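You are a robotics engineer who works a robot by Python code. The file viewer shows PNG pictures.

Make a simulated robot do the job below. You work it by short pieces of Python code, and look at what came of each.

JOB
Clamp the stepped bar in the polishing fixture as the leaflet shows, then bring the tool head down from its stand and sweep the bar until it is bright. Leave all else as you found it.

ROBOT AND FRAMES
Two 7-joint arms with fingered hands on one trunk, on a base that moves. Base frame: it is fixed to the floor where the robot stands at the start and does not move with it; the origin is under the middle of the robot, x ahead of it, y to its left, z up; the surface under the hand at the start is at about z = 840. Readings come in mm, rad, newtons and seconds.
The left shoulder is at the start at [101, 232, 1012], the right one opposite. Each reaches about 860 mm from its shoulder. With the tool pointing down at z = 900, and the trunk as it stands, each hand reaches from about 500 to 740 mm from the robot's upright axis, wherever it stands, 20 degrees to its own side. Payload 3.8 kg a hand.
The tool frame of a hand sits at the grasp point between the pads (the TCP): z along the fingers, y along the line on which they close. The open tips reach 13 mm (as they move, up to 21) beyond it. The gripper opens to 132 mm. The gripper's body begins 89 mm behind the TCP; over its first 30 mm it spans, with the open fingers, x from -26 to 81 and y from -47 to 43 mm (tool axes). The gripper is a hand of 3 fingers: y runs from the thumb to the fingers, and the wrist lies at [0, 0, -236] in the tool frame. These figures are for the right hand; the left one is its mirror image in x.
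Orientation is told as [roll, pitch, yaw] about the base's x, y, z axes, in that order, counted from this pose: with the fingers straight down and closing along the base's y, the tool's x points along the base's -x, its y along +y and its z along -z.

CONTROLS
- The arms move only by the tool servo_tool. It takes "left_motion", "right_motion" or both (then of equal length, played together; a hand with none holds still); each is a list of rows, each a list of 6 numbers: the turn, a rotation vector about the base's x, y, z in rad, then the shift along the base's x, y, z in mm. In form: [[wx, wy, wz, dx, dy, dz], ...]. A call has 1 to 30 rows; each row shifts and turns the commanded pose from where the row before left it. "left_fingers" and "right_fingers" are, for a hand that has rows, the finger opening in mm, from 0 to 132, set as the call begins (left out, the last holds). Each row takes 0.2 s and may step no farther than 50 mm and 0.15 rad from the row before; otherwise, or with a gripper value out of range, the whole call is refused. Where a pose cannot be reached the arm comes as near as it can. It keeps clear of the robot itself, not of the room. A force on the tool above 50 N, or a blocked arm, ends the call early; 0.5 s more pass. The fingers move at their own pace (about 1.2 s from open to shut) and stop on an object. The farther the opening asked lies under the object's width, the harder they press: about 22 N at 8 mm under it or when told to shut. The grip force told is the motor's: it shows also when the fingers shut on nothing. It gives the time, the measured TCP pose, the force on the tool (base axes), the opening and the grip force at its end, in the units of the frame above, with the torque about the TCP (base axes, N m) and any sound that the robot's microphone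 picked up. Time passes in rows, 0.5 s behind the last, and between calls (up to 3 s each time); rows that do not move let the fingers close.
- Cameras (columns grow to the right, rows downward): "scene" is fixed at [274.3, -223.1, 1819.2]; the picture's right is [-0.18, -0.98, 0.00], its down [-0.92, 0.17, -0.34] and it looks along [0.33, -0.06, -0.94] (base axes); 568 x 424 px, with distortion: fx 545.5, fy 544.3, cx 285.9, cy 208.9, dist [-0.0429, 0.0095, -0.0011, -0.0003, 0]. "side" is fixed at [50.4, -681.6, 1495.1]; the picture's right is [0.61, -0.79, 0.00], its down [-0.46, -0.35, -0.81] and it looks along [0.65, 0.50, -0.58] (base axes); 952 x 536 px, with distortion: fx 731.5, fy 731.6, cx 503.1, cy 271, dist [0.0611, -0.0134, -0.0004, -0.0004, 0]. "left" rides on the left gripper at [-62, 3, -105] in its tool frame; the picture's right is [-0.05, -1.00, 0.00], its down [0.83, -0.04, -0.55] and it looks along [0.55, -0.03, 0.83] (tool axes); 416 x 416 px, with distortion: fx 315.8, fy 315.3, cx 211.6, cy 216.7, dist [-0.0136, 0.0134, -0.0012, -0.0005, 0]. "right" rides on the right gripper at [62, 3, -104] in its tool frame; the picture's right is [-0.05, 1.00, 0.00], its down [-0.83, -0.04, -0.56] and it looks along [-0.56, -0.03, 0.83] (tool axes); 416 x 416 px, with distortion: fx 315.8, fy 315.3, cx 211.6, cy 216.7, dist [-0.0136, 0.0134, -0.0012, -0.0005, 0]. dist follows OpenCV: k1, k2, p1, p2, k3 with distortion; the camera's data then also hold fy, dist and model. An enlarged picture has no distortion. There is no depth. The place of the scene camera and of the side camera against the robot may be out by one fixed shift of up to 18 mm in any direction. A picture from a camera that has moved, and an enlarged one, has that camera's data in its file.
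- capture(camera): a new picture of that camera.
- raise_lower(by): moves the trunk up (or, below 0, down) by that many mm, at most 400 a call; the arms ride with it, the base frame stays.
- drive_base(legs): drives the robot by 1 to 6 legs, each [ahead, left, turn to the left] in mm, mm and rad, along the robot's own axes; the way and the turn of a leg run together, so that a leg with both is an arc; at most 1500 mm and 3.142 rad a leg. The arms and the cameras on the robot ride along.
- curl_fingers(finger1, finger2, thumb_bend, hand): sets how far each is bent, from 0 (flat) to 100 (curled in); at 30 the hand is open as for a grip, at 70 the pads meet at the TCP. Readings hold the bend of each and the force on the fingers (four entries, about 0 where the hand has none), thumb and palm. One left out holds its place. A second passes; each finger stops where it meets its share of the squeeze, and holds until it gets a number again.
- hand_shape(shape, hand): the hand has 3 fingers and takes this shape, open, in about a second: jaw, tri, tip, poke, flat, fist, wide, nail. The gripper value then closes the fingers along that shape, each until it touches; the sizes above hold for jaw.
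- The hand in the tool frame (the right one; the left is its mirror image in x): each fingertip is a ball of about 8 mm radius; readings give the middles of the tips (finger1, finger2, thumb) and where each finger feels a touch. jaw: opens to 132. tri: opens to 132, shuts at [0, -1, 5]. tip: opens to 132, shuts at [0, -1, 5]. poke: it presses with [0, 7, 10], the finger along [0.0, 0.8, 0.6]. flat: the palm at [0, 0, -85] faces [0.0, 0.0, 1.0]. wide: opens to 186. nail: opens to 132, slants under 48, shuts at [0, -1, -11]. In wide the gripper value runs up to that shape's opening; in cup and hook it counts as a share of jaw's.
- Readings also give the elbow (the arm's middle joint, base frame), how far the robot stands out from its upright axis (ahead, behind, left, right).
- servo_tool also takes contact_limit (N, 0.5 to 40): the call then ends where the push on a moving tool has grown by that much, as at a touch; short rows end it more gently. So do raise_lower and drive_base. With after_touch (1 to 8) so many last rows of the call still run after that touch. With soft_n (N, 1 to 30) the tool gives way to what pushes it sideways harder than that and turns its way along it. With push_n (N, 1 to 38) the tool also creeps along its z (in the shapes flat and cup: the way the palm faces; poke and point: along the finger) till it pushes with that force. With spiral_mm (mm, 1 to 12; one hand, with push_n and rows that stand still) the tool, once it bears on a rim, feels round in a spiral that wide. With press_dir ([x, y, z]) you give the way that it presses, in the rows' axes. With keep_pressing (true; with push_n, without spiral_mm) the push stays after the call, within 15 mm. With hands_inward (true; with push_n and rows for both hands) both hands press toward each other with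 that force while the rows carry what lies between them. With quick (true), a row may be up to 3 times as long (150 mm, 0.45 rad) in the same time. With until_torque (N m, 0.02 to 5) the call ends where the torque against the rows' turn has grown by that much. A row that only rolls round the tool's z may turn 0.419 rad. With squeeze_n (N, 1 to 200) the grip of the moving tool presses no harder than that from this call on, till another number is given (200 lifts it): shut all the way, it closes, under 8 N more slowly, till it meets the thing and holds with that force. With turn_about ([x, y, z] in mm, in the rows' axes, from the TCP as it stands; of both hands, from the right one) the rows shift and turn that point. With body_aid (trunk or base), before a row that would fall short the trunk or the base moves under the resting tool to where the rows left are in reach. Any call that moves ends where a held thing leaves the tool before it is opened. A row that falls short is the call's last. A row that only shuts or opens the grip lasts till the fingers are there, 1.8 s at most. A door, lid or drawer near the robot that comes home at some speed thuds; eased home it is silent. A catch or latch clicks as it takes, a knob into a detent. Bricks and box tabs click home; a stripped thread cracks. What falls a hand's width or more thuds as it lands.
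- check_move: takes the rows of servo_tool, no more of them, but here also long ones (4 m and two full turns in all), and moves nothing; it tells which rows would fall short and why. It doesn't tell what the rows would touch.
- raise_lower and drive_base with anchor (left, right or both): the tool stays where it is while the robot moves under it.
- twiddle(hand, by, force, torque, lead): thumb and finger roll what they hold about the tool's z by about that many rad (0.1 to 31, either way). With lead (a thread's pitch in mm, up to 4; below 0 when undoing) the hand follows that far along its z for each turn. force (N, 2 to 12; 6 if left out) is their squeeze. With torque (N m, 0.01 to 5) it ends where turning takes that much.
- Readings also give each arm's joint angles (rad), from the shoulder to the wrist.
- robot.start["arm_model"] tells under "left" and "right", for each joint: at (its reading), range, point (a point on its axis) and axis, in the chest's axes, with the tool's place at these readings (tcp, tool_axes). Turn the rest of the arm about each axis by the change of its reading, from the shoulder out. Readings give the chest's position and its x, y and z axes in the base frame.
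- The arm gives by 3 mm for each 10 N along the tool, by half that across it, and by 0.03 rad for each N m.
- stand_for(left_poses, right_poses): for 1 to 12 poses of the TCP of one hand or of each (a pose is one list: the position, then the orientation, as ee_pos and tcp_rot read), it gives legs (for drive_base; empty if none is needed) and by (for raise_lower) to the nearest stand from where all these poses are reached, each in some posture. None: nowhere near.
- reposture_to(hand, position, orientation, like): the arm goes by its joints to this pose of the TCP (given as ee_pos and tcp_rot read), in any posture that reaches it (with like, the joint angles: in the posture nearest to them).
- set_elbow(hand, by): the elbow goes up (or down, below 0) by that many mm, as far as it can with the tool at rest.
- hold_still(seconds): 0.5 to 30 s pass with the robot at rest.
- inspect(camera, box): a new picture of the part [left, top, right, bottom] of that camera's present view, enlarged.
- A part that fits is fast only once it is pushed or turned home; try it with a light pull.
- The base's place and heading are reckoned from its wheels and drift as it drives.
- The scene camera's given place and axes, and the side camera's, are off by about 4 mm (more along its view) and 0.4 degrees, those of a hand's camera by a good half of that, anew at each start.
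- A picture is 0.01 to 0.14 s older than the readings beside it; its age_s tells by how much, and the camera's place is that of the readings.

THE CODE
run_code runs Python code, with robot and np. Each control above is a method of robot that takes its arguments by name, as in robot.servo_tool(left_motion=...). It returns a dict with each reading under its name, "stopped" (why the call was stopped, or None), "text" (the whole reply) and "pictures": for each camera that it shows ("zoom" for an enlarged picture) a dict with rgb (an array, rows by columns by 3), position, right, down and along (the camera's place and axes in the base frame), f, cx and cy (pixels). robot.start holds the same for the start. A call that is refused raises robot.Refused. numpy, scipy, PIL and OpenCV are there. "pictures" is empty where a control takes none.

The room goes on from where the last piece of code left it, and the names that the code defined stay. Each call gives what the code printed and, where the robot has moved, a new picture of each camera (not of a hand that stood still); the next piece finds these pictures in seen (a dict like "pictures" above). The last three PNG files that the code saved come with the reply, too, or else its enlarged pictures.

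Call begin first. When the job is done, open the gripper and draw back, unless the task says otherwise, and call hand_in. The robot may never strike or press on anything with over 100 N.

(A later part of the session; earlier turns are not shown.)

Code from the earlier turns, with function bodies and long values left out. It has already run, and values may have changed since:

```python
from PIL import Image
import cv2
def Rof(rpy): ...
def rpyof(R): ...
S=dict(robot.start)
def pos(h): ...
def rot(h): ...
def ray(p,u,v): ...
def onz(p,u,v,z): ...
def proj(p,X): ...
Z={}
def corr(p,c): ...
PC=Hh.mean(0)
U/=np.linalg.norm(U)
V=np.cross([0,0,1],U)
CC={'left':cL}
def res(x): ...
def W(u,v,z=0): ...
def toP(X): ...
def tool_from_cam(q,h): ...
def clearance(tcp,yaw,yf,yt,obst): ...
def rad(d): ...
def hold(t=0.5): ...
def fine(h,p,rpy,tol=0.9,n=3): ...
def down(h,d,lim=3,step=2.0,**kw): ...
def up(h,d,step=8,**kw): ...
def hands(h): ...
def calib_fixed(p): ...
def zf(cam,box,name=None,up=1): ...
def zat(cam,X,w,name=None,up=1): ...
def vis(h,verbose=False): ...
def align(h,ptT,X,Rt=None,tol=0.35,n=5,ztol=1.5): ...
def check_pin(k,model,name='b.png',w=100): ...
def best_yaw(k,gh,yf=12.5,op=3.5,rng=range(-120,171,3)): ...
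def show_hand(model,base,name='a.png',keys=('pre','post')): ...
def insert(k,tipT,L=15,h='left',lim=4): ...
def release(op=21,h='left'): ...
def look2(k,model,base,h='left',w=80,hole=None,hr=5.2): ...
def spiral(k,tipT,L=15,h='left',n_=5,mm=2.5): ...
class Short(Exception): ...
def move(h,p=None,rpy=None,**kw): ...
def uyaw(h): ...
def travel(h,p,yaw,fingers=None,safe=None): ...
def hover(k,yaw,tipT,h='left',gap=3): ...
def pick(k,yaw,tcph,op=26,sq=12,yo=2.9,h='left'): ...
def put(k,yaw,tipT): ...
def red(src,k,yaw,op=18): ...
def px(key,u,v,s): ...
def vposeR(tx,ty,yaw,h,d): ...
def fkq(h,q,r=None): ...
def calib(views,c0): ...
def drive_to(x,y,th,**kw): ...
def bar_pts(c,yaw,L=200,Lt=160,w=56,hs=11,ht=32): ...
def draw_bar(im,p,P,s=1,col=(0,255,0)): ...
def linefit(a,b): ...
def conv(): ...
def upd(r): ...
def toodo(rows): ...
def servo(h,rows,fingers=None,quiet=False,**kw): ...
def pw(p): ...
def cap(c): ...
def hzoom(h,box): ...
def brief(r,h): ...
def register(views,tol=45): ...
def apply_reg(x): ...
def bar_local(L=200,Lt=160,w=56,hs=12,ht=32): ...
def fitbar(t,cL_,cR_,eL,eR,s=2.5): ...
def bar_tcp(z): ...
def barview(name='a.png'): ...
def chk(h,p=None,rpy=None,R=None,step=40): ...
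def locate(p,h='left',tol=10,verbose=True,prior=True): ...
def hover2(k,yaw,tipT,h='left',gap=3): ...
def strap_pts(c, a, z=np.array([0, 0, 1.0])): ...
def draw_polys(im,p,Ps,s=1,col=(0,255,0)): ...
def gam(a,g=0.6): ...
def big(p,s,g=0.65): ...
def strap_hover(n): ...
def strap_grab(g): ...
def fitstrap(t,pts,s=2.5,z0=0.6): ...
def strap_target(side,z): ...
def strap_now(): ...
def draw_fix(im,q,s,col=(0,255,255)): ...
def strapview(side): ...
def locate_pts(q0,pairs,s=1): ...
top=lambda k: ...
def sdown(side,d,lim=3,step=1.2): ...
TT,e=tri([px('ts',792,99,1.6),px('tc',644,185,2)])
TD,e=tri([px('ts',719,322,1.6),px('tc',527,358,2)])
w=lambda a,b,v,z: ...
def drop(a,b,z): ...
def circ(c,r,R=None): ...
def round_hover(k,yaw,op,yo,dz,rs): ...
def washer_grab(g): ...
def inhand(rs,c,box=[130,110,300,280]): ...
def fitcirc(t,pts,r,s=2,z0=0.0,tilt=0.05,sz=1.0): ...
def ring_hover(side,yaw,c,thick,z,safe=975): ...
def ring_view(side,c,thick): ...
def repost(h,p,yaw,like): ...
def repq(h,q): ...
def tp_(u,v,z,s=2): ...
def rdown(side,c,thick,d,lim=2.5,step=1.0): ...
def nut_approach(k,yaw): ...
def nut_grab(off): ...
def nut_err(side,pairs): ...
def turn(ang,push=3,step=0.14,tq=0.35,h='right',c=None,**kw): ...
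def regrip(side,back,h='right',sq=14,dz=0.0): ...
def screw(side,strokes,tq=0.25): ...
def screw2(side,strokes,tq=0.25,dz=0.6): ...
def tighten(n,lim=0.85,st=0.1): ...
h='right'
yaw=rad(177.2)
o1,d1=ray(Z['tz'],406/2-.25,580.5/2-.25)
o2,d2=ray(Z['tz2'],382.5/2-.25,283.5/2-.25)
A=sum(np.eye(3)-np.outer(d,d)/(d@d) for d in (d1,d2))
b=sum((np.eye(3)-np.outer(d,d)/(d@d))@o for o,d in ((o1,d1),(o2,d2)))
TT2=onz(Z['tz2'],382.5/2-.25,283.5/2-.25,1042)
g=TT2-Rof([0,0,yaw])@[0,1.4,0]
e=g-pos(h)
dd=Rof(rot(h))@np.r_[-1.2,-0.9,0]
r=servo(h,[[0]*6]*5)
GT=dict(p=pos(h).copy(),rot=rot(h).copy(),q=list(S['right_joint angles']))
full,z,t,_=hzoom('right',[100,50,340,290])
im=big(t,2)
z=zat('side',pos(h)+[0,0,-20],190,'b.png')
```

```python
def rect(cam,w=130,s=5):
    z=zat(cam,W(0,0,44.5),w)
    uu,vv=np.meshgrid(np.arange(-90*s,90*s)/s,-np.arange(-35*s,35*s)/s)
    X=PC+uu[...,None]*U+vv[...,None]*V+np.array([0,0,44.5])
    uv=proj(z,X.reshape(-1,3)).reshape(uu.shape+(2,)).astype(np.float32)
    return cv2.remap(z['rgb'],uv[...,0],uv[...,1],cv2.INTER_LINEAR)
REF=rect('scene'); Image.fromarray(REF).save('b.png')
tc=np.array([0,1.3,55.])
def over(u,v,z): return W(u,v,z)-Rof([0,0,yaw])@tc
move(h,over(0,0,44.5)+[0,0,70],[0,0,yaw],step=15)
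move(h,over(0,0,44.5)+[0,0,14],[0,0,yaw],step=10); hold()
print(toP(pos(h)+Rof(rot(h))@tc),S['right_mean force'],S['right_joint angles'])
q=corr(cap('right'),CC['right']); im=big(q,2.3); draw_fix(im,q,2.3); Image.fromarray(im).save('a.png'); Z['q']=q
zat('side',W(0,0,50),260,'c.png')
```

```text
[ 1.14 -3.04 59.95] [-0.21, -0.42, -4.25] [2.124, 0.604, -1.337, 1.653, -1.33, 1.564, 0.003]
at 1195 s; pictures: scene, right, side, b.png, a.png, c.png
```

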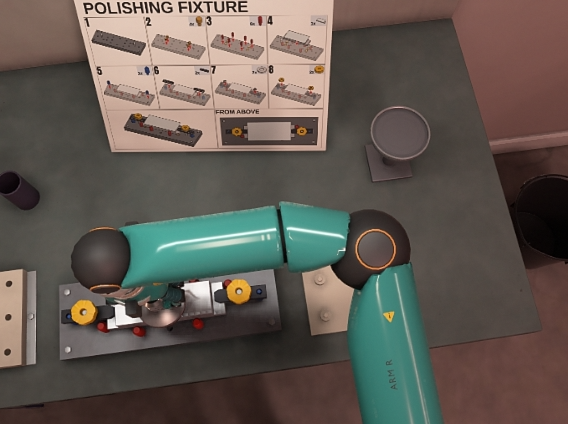

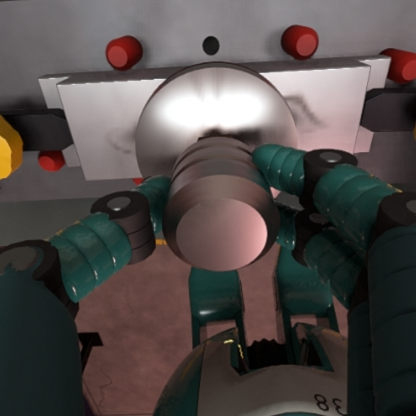

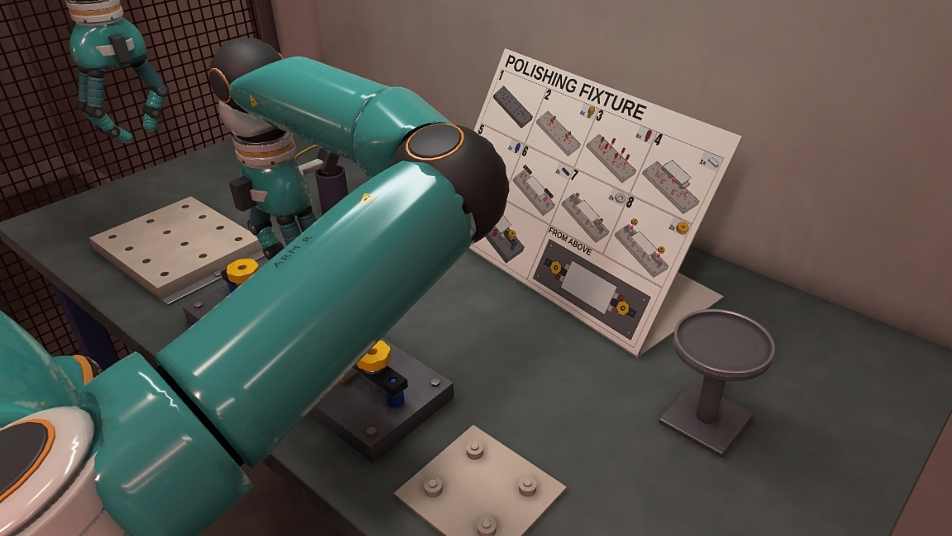

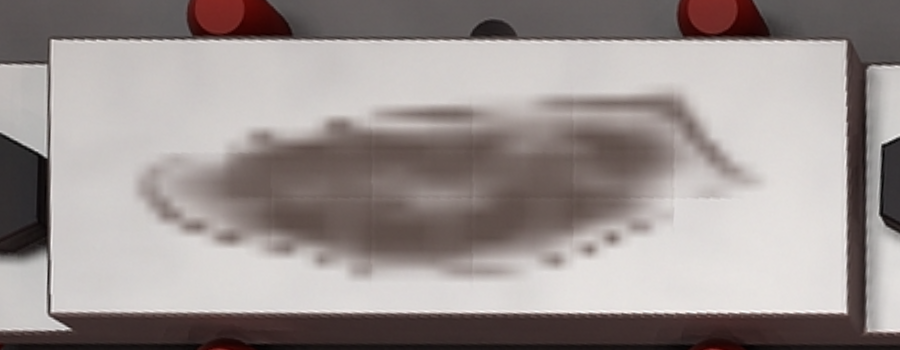

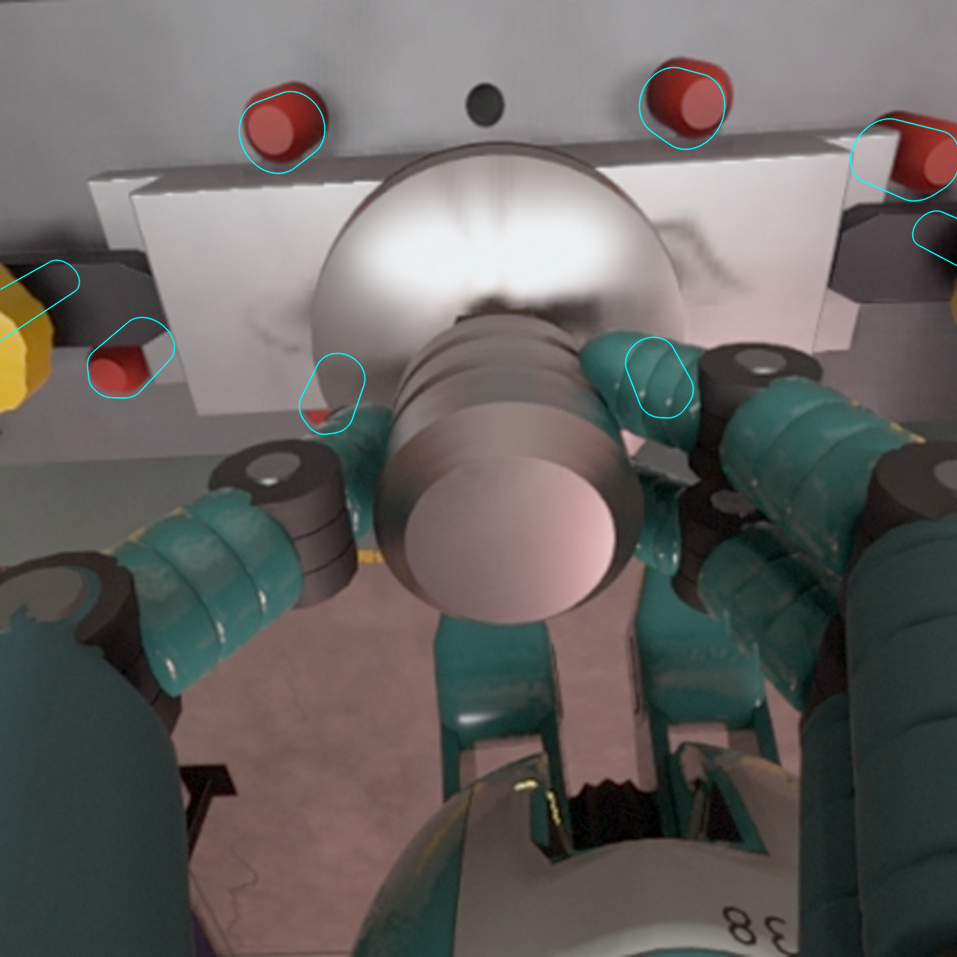

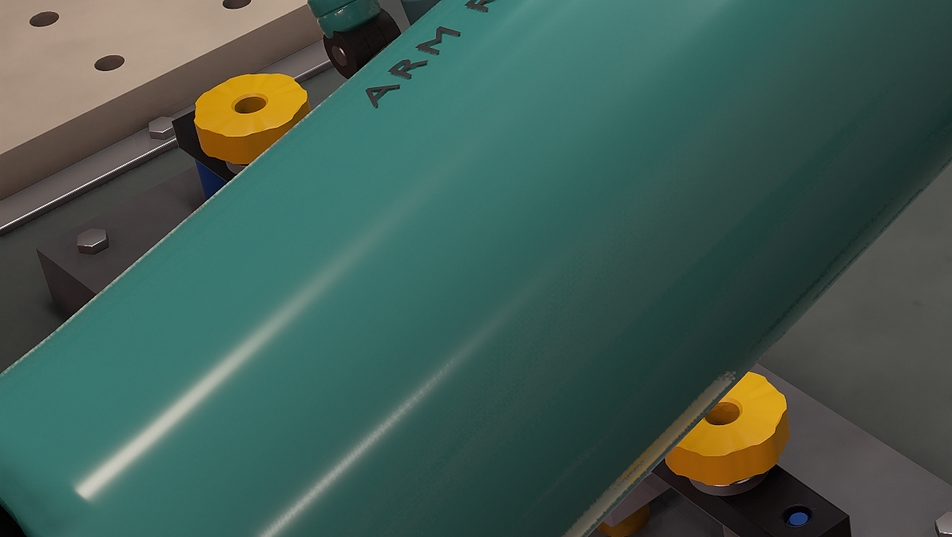

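```python
qq=locate_pts(Z['q'],[(top('RFL'),(270.5,130)),(top('RFR'),(702.5,104.5)),(top('RL'),(112,377))],2.3)
tp,tR=tool_from_cam(qq,'right'); pc=toP(tp+tR@tc); print(pc, rpyof(tR)*57.3)
BIAS=pc-toP(pos(h)+Rof(rot(h))@tc); print('bias',BIAS)
dd=-(pc[0]*U+pc[1]*V)
servo(h,[[0,0,0,dd[0]/3,dd[1]/3,-1.5]]*3+[[0]*6]*2,quiet=True)
r=down(h,16,lim=3,step=1.0); hold(); print(toP(pos(h)+Rof(rot(h))@tc),S['right_mean force'],S['right_wrist_torque'])
full,z,t,_=hzoom('right',[100,50,340,290]); Z['t']=t
im=big(t,2); draw_polys(im,t,[circ(np.array([0,1.4,-26.5]),14),circ(np.array([0,1.4,41.]),39)],2); Image.fromarray(im).save('a.png')
```

```text
res [ 0.2  0.8  0.2 -0.1 -0.5 -0.8] shift [-1.8   1.52  0.38]
[ 0.65 -4.46 59.69] [  0.17  -0.08 177.02]
bias [-0.49 -1.42 -0.26]
[right] t=1199.2 pos=[459.7 -49.1 966. ] rot=[  0.2   0.1 177.2] F=[0.4, 0.4, -1.8] T=[-0.04, 0.0, -0.01] gap=25.4 gf=22.4 | right_touch: [[9.2, 16.0, 6.0], [-8.9, 15.1, 4.7], [1.6, -16.0, 4.1]] / stopped in row 14 (right hand): the force on the tool changed by as much as was asked; the commanded pose now lies on the row's line, as far along as the tool got
[ 2.75  2.07 44.45] [-0.39, -0.04, -2.24] [-0.07, -0.04, -0.01]
at 1200 s; pictures: scene, right, side, a.png
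```

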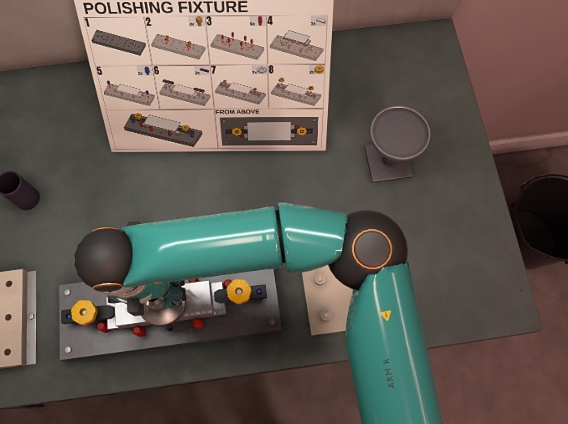

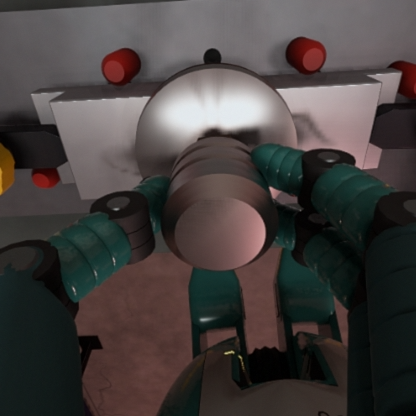

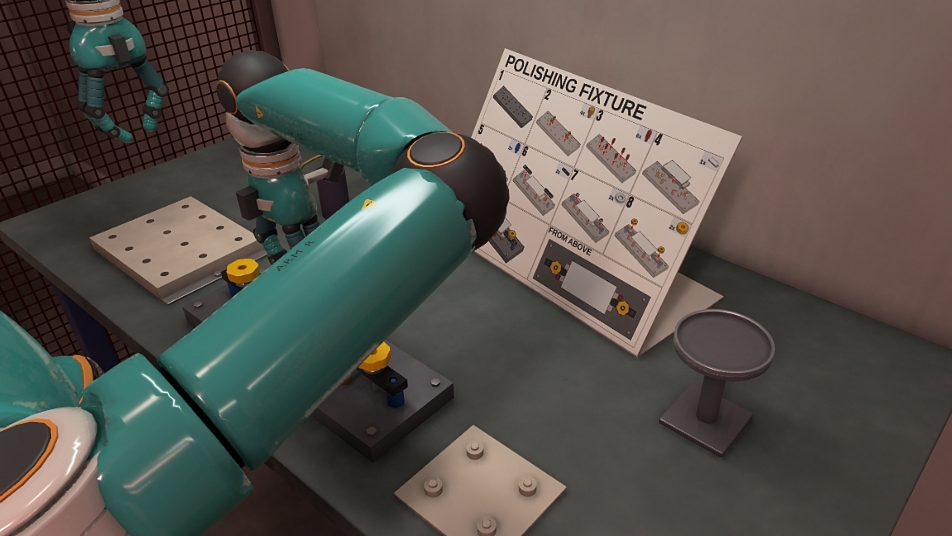

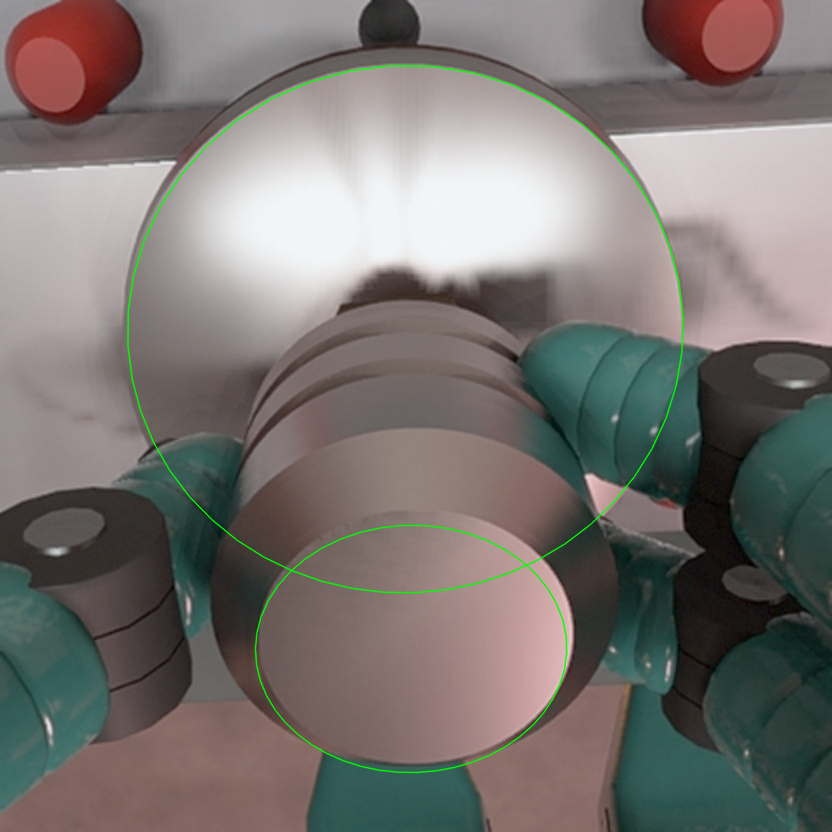

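```python
def padpos(): return toP(pos('right')+Rof(rot('right'))@tc)+BIAS*[1,1,0]
def rep(r): print('pad',np.round(padpos(),1),'F',r['right_ft_force'],'T',r['right_wrist_torque'],'gap',r['right_finger_gap'],'gf',r['right_grasp_force'],'rot',np.round(np.degrees(rot('right')),1),r.get('sound') or '',r.get('stopped') or '')
def stroke(u,v,push,step=8):
    p=padpos(); d=(u-p[0])*U+(v-p[1])*V; n=int(np.ceil(np.linalg.norm(d)/step))
    r=servo('right',[[0,0,0,d[0]/n,d[1]/n,0]]*n,quiet=True,push_n=push); rep(r); return r
r=servo(h,[[0]*6]*6,push_n=6,quiet=True); rep(r); print(r['text'][:400])
stroke(25,0,6,5); stroke(52,0,6,5)
full,z,t,_=hzoom('right',[100,50,340,290]); Z['t']=t
im=big(t,2); draw_polys(im,t,[circ(np.array([0,1.4,-26.5]),14),circ(np.array([0,1.4,41.]),39)],2); Image.fromarray(im).save('a.png')
```

```text
pad [ 0.6  0.1 43.6] F [0.2, -0.1, 3.7] T [-0.12, -0.06, -0.01] gap 25.4 gf 21.9 rot [  0.2   0.2 177.1]  
time: 1201.1
left_ee_pos: [506.7, 319.8, 1038.3]
left_tcp_rot: [0.007, 0.005, 1.512]
left_ft_force: [-0.1, -0.2, 0.6]
left_mean force: [0.12, 0.05, -0.02]
left_wrist_torque: [0.02, -0.02, 0.0]
left_finger_gap: 22.6
left_grasp_force: 0.1
left_shape: tip
left_bend: [63.0, 63.0, 64.0]
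left_finger forces: [0.0, 0.0, 0.0, 0.0, 0.0, 0.1]
left_fingertips: [[-12.0, 19.7, 5.0], [12.1, 20.3, 5.2], [-0.4, -2
pad [25.4  0.1 44.4] F [0.0, 1.7, 1.0] T [-0.07, -0.07, 0.01] gap 25.4 gf 22.2 rot [  0.2   0.2 177.2]  
pad [50.2 -1.1 43. ] F [-0.9, 1.2, 3.0] T [-0.07, -0.04, 0.01] gap 25.5 gf 22.0 rot [  0.2   0.2 177.1]
at 1204 s; pictures: scene, right, side, a.png
```

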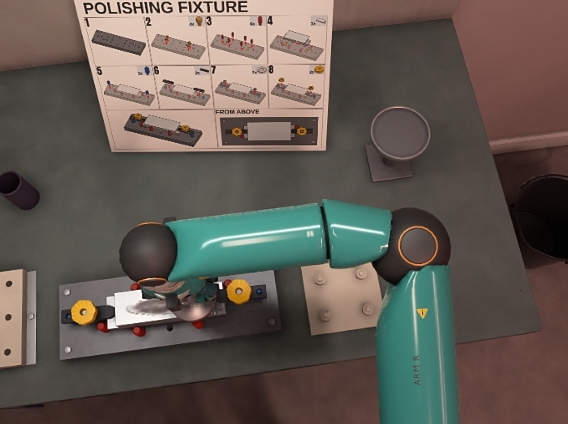

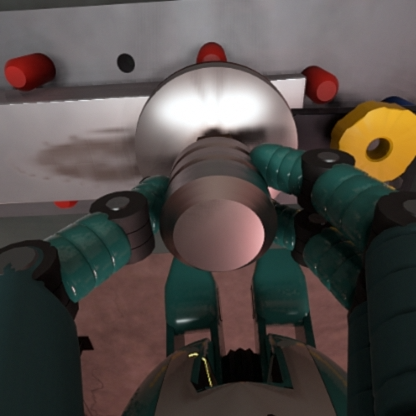

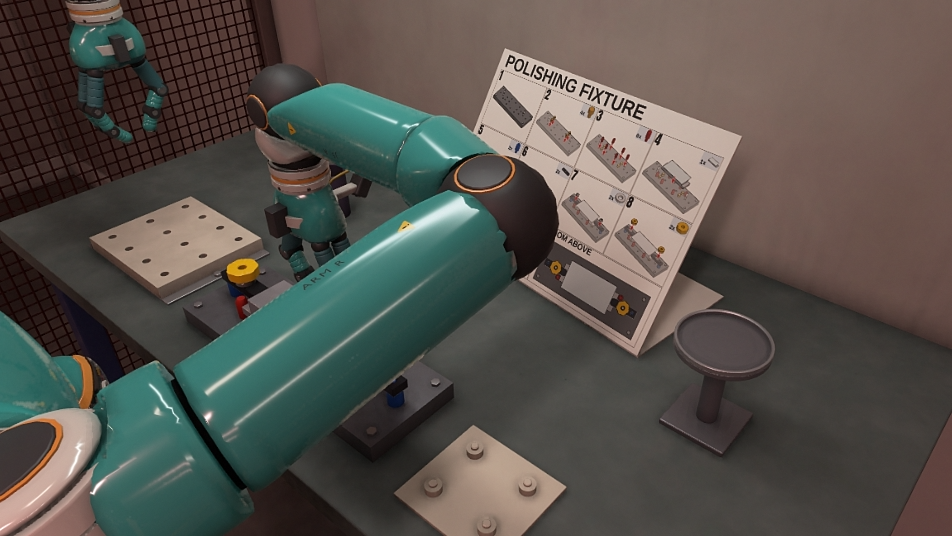

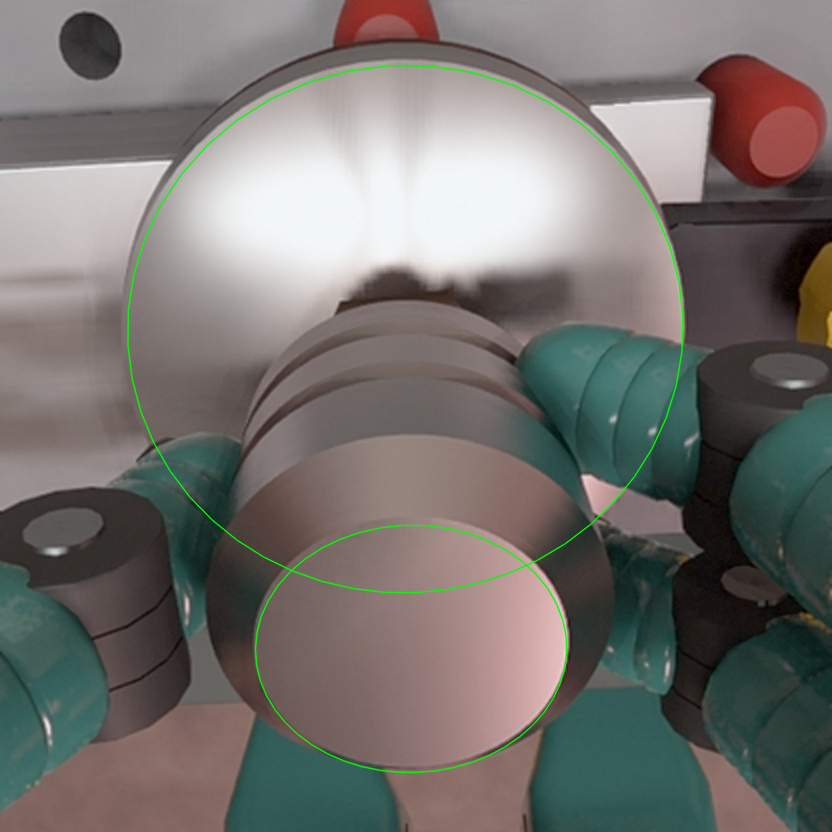

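```python
def rect_hand(s=5):
    z=corr(cap('right'),CC['right'])
    uu,vv=np.meshgrid(np.arange(-90*s,90*s)/s,-np.arange(-35*s,35*s)/s)
    X=PC+uu[...,None]*U+vv[...,None]*V+np.array([0,0,44.5])
    uv=proj(z,X.reshape(-1,3)).reshape(uu.shape+(2,)).astype(np.float32)
    return cv2.remap(z['rgb'],uv[...,0],uv[...,1],cv2.INTER_LINEAR)
H0=rect_hand()
for i in range(2):
    r=stroke(-56,0,10,10)
    if r.get('stopped'): break
    r=stroke(56,0,10,10)
    if r.get('stopped'): break
H1=rect_hand()
Image.fromarray(np.vstack([H0,H1,rect('scene')])).save('a.png')
```

```text
pad [-51.2   1.9  44.7] F [0.3, -2.2, 5.0] T [-0.1, 0.01, -0.01] gap 26.1 gf 21.8 rot [  0.5   0.  177.1]  
pad [50.5 -0.7 44.5] F [0.5, 2.5, 7.6] T [-0.08, 0.02, -0.04] gap 26.2 gf 21.9 rot [  0.1   0.1 177.1]  
pad [-52.4  -0.2  43.7] F [-1.0, -3.1, 7.4] T [-0.13, 0.0, -0.01] gap 26.5 gf 21.4 rot [  0.4   0.  177.1]  
pad [51.7  0.6 44.1] F [0.3, 2.9, 6.6] T [-0.08, 0.02, 0.01] gap 26.6 gf 22.1 rot [  0.1   0.1 177.1]
at 1215 s; pictures: scene, side, a.png
```

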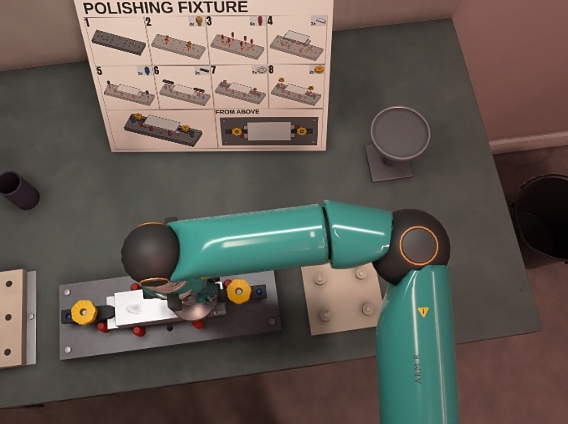

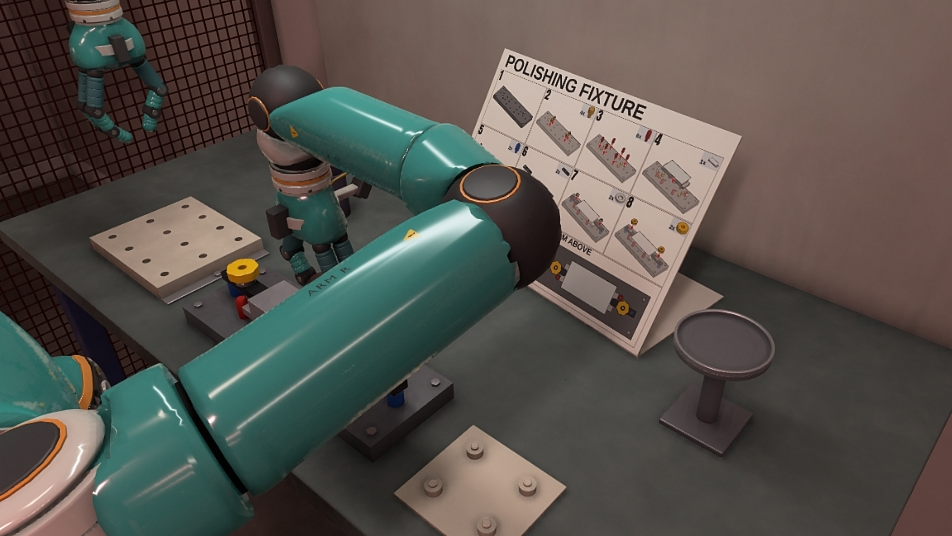

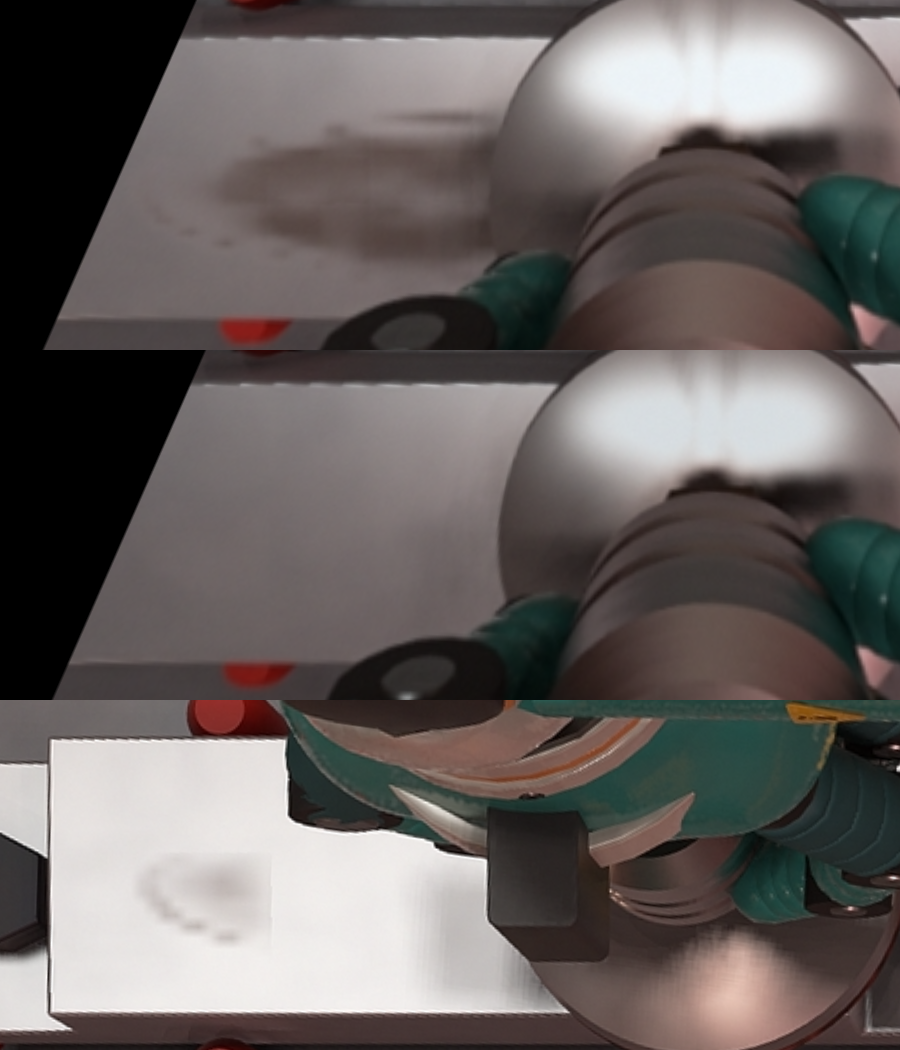

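```python
ok=True
for u,v in [(-62,0),(-25,6),(-62,6),(62,6),(25,-6),(62,-6),(-62,-6),(-25,0),(-62,0),(62,0),(25,0),(62,0),(0,0)]:
    r=stroke(u,v,10,9)
    if r.get('stopped'): ok=False; break
if ok:
    servo(h,[[0,0,0,0,0,3]]*4+[[0,0,0,0,0,10]]*6+[[0]*6]*2)
    move(h,[500,-270,1040],[0,0,yaw],step=18); hold(); brief(S,h)
    R1=rect('scene'); Image.fromarray(np.vstack([REF,R1])).save('a.png')
    full,z,t,_=hzoom('right',[100,50,340,290]); Z['t']=t
    im=big(t,2); draw_polys(im,t,[circ(np.array([0,1.4,-26.5]),14),circ(np.array([0,1.4,41.]),39)],2); Image.fromarray(im).save('b.png')
```

```text
pad [-58.   -0.3  43. ] F [-0.6, -2.2, 5.0] T [-0.1, 0.0, 0.0] gap 26.6 gf 21.9 rot [  0.5  -0.1 177.1]  
pad [-29.1   6.3  42.6] F [-0.9, 3.0, 6.5] T [-0.06, -0.02, 0.03] gap 26.6 gf 21.9 rot [  0.1   0.  177.1]  
pad [-57.3   5.7  43. ] F [-1.2, -2.8, 5.8] T [-0.04, -0.02, -0.03] gap 26.6 gf 22.1 rot [  0.4   0.  177.1]  
pad [58.2  6.8 42.9] F [-0.1, 3.6, 6.2] T [-0.03, 0.0, 0.02] gap 26.6 gf 21.9 rot [ -0.1   0.1 177.2]  
pad [28.6 -6.5 42.2] F [0.8, -2.7, 7.6] T [-0.1, -0.01, 0.02] gap 26.6 gf 22.1 rot [  0.4   0.  177.1]  
pad [58.4 -5.4 43.7] F [0.9, 4.6, 6.1] T [-0.07, -0.04, 0.05] gap 26.6 gf 22.1 rot [  0.    0.1 177.2]  
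pad [-59.1  -6.   43.3] F [0.5, -3.3, 7.0] T [-0.08, -0.01, 0.01] gap 26.6 gf 22.3 rot [  0.3   0.  177. ]  
pad [-27.7   0.1  43.1] F [0.3, 1.7, 6.0] T [-0.11, -0.05, 0.01] gap 27.1 gf 22.1 rot [ -0.1   0.1 177.1]  
pad [-58.9  -1.9  43.7] F [-0.9, -2.7, 6.5] T [-0.11, -0.02, -0.02] gap 27.1 gf 21.8 rot [  0.4   0.1 177.1]  
pad [57.6  0.8 43.1] F [-0.5, 3.4, 6.4] T [-0.04, 0.02, -0.03] gap 27.1 gf 22.0 rot [ -0.1   0.1 177.2]  
pad [29.3  0.4 43.6] F [-0.7, -3.1, 5.3] T [-0.09, 0.0, -0.01] gap 26.5 gf 22.1 rot [  0.5   0.1 177.1]  
pad [57.9 -0.4 42.6] F [0.6, 2.9, 7.4] T [-0.08, -0.03, -0.01] gap 26.5 gf 22.2 rot [  0.1   0.1 177.1]  
pad [ 3.6 -0.2 42.4] F [0.0, -3.0, 4.4] T [-0.04, 0.0, 0.01] gap 26.7 gf 22.1 rot [  0.4   0.  177.1]  
[right] t=1241.9 pos=[ 459.   -48.2 1033.5] rot=[  0.1  -0.1 177.1] F=[-0.5, -0.2, -4.8] T=[0.01, 0.0, -0.02] gap=26.3 gf=21.8 | right_mean force: [0.34, -0.09, -3.96] / right_touch: [[10.4, 16.9, 5.4], [-9.5, 14.6, 4.8], [-0.6, -15.4, 4.2]]
[right] t=1246.1 pos=[ 500.9 -269.2 1039.5] rot=[  0.1  -0.1 177.1] F=[0.5, 0.1, -4.5] T=[0.03, 0.01, 0.0] gap=26.2 gf=22.1 | right_mean force: [-0.23, 0.1, -4.11] / right_touch: [[9.5, 15.5, 5.9], [-8.0, 14.8, 5.3], [-0.9, -14.7, 3.3]]
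at 1246 s; pictures: scene, right, side, a.png, b.png
```

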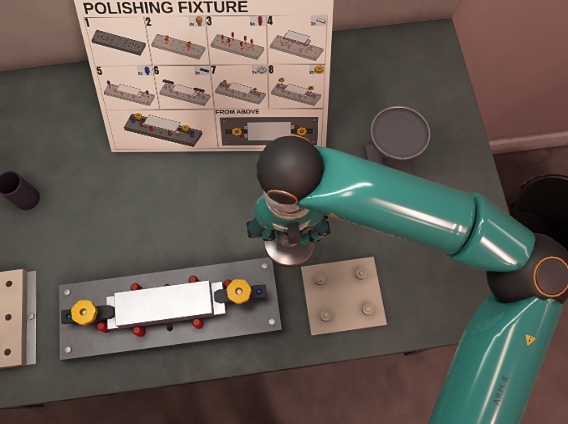

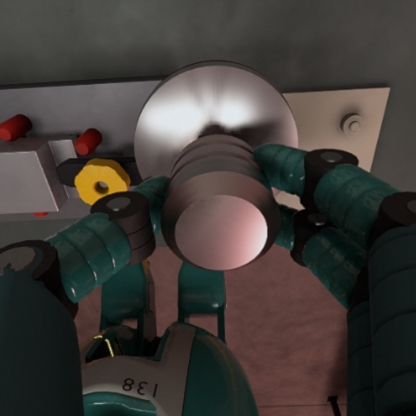

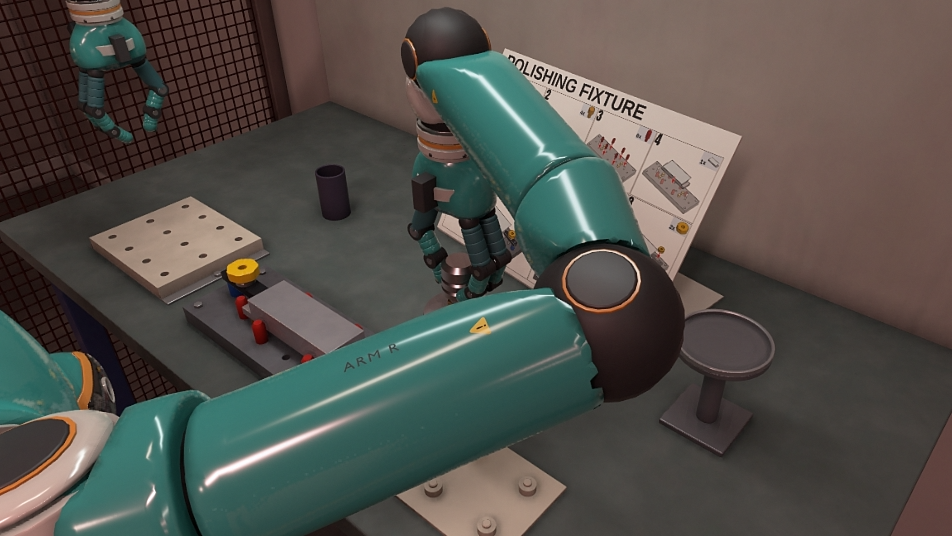

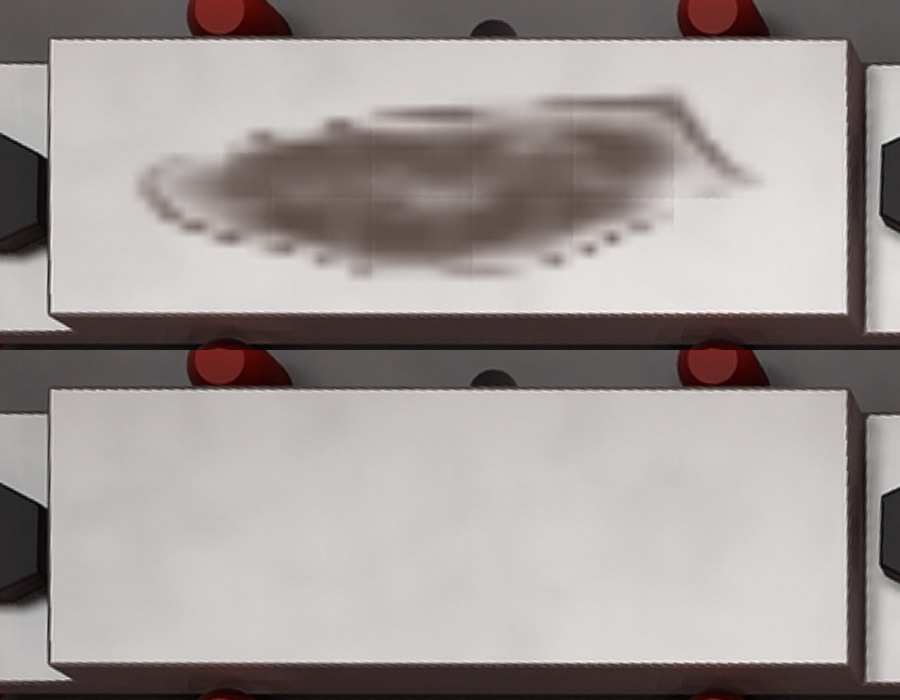

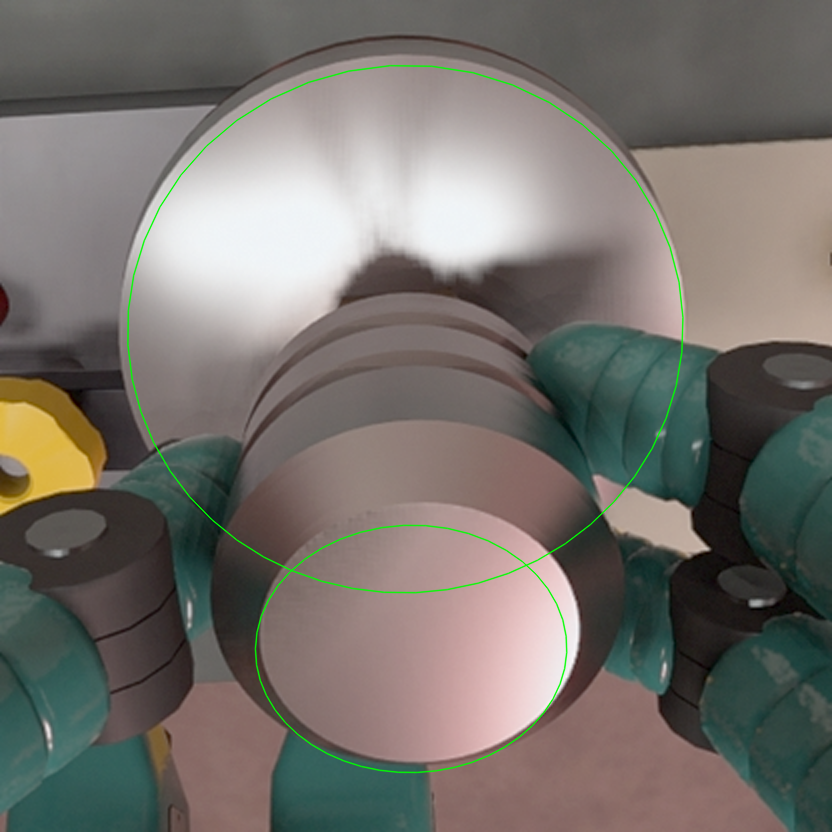

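```python
A=np.mean([rect('scene').astype(float) for _ in range(3)],0)
def stretch(A,k=10):
    m=np.median(A[60:290,80:820].reshape(-1,3),0); return np.uint8(np.clip((A-m)*k+150,0,255))
B=rect('side',200).astype(float)
Image.fromarray(np.vstack([stretch(REF.astype(float),8),stretch(A,8),stretch(B,8)])).save('a.png')
```

```text
at 1246 s; pictures: a.png
```

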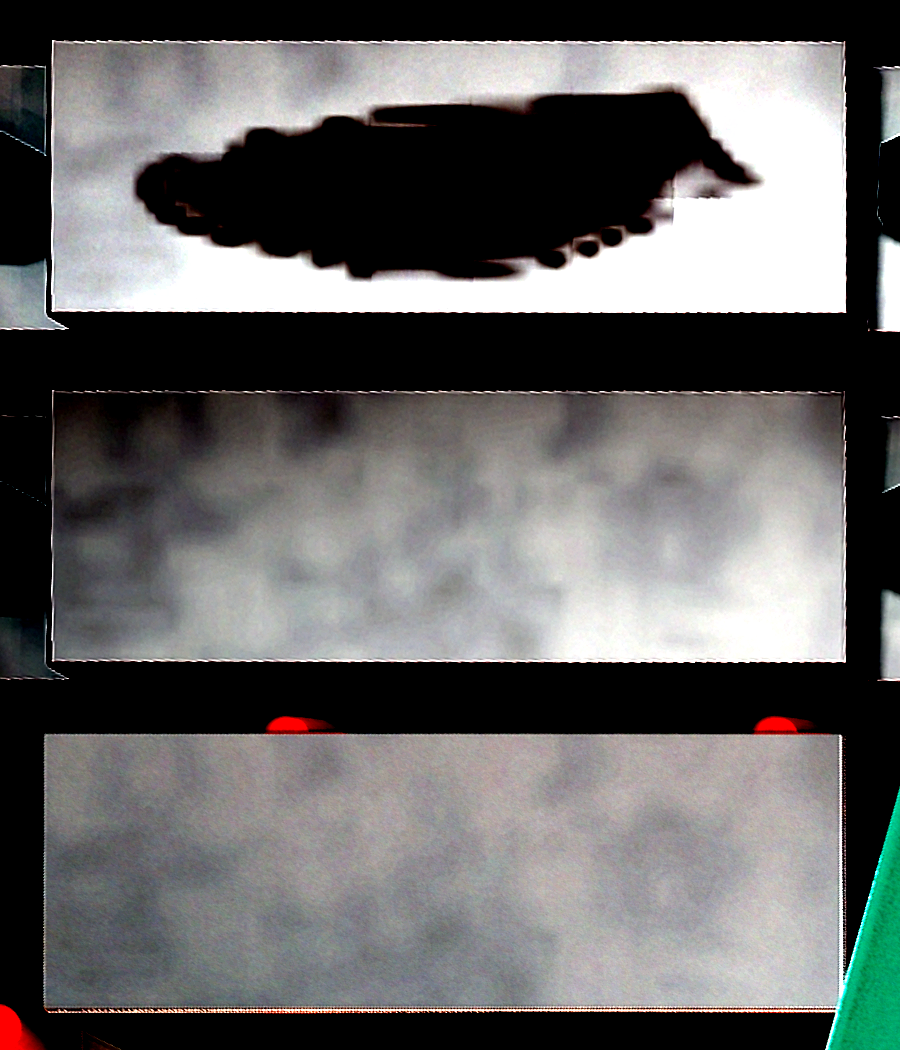

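```python
tc2=np.array([1.2,1.1,53.5])
tgt=np.array([665.8,-503.5,960.0]); g=tgt-Rof([0,0,yaw])@tc2
move(h,[590,-400,1055],[0,0,yaw],step=15)
move(h,g+[0,0,36],[0,0,yaw],step=12); hold(); print(pos(h)-g, GT['p'],g)
full,z,t,_=hzoom('right',[80,0,350,270]); z=corr(z,CC['right'])
im=big(z,2); draw_polys(im,z,[circ(TD,52.5),circ(np.r_[tgt[:2],974],39)],2); Image.fromarray(im).save('a.png')
zat('side',TT+[0,0,-40],190,'b.png')
```

```text
[ 0.24  1.8  35.3 ] [ 663.94 -504.65 1015.  ] [ 664.66 -502.34 1013.5 ]
at 1253 s; pictures: scene, right, side, a.png, b.png
```

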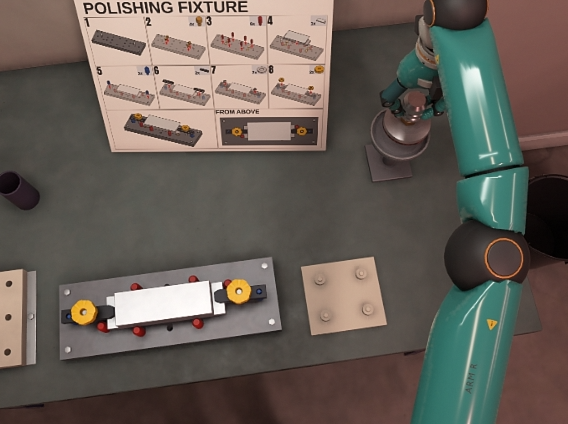

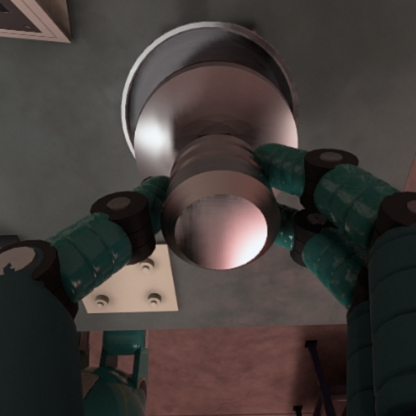

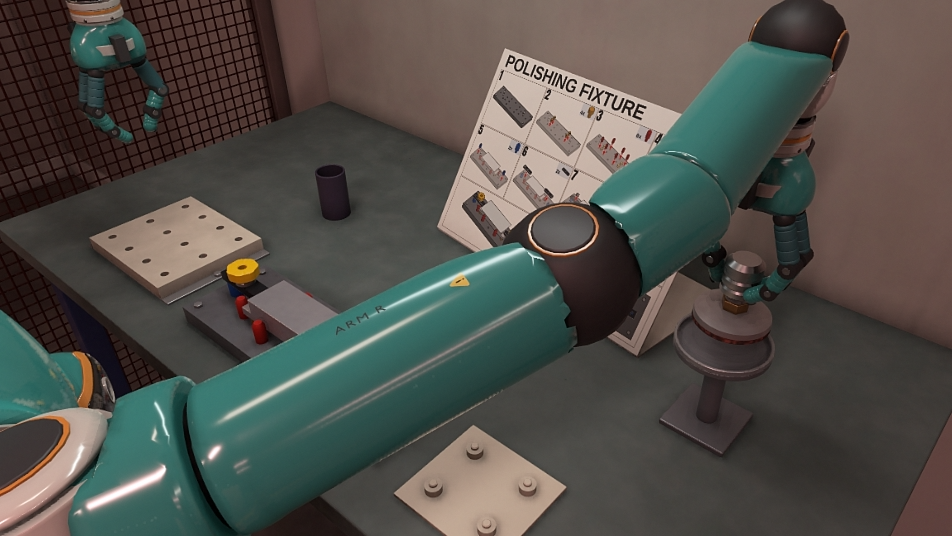

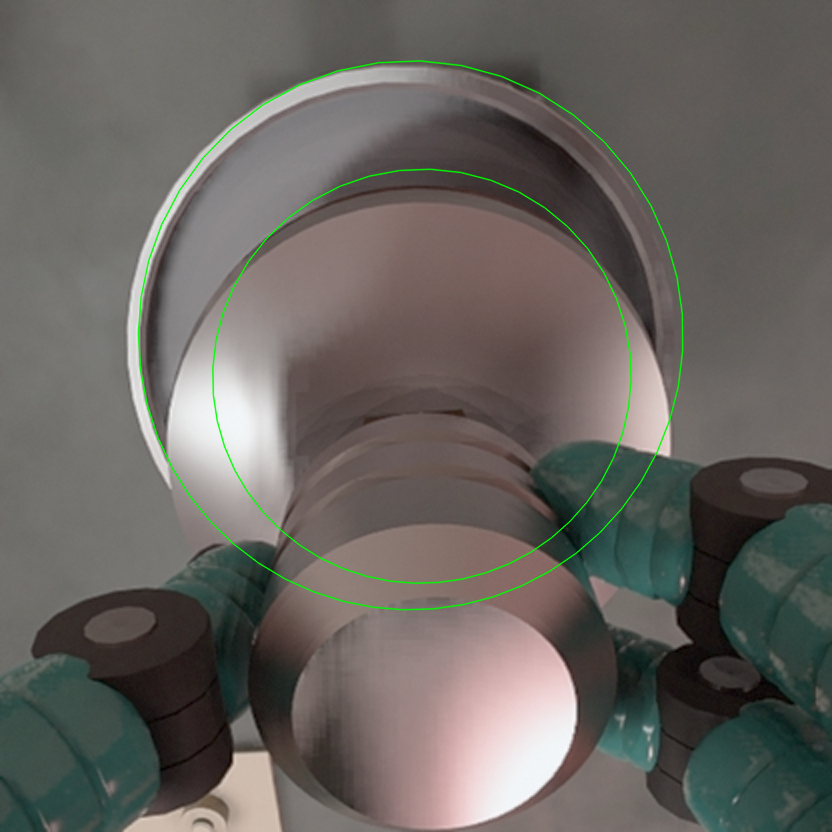

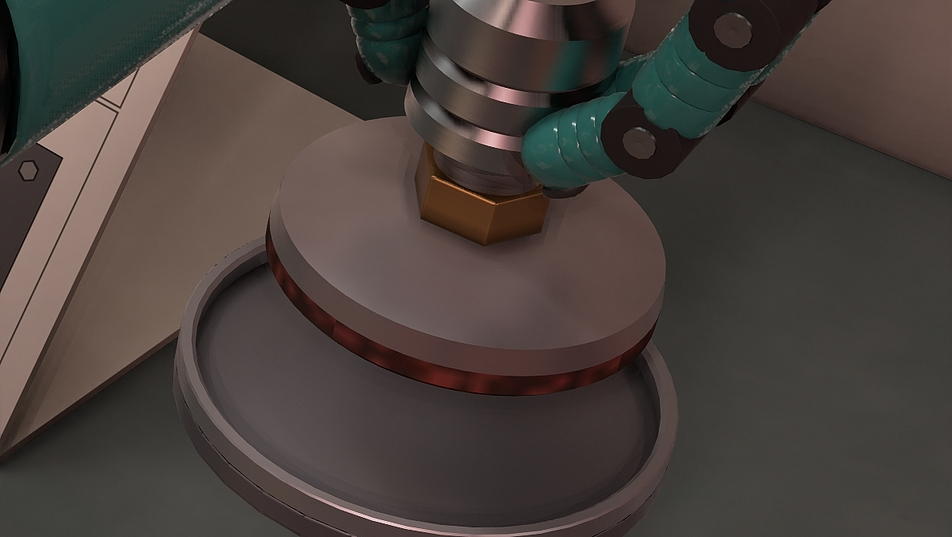

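```python
servo(h,[[0,0,0,0,0,-4]]*5+[[0]*6]*2,quiet=True)
r=down(h,22,lim=3.5,step=1.0); hold(); print(pos(h),GT['p'],S['right_mean force'],S['right_wrist_torque'])
zat('side',TT+[0,0,-50],190,'b.png')
```

```text
[right] t=1258.9 pos=[ 663.7 -502.1 1014.7] rot=[  0.   -0.3 177.2] F=[1.4, 0.2, -2.8] T=[-0.08, 0.0, -0.01] gap=26.2 gf=21.8 | right_touch: [[10.4, 16.0, 4.6], [-9.0, 15.4, 5.5], [0.1, -16.4, 2.8]] / stopped in row 18 (right hand): the force on the tool changed by as much as was asked; the commanded pose now lies on the row's line, as far along as the tool got
[ 663.81 -502.05 1014.7 ] [ 663.94 -504.65 1015.  ] [-0.04, -0.11, -2.02] [-0.07, -0.02, 0.0]
at 1259 s; pictures: scene, right, side, b.png
```

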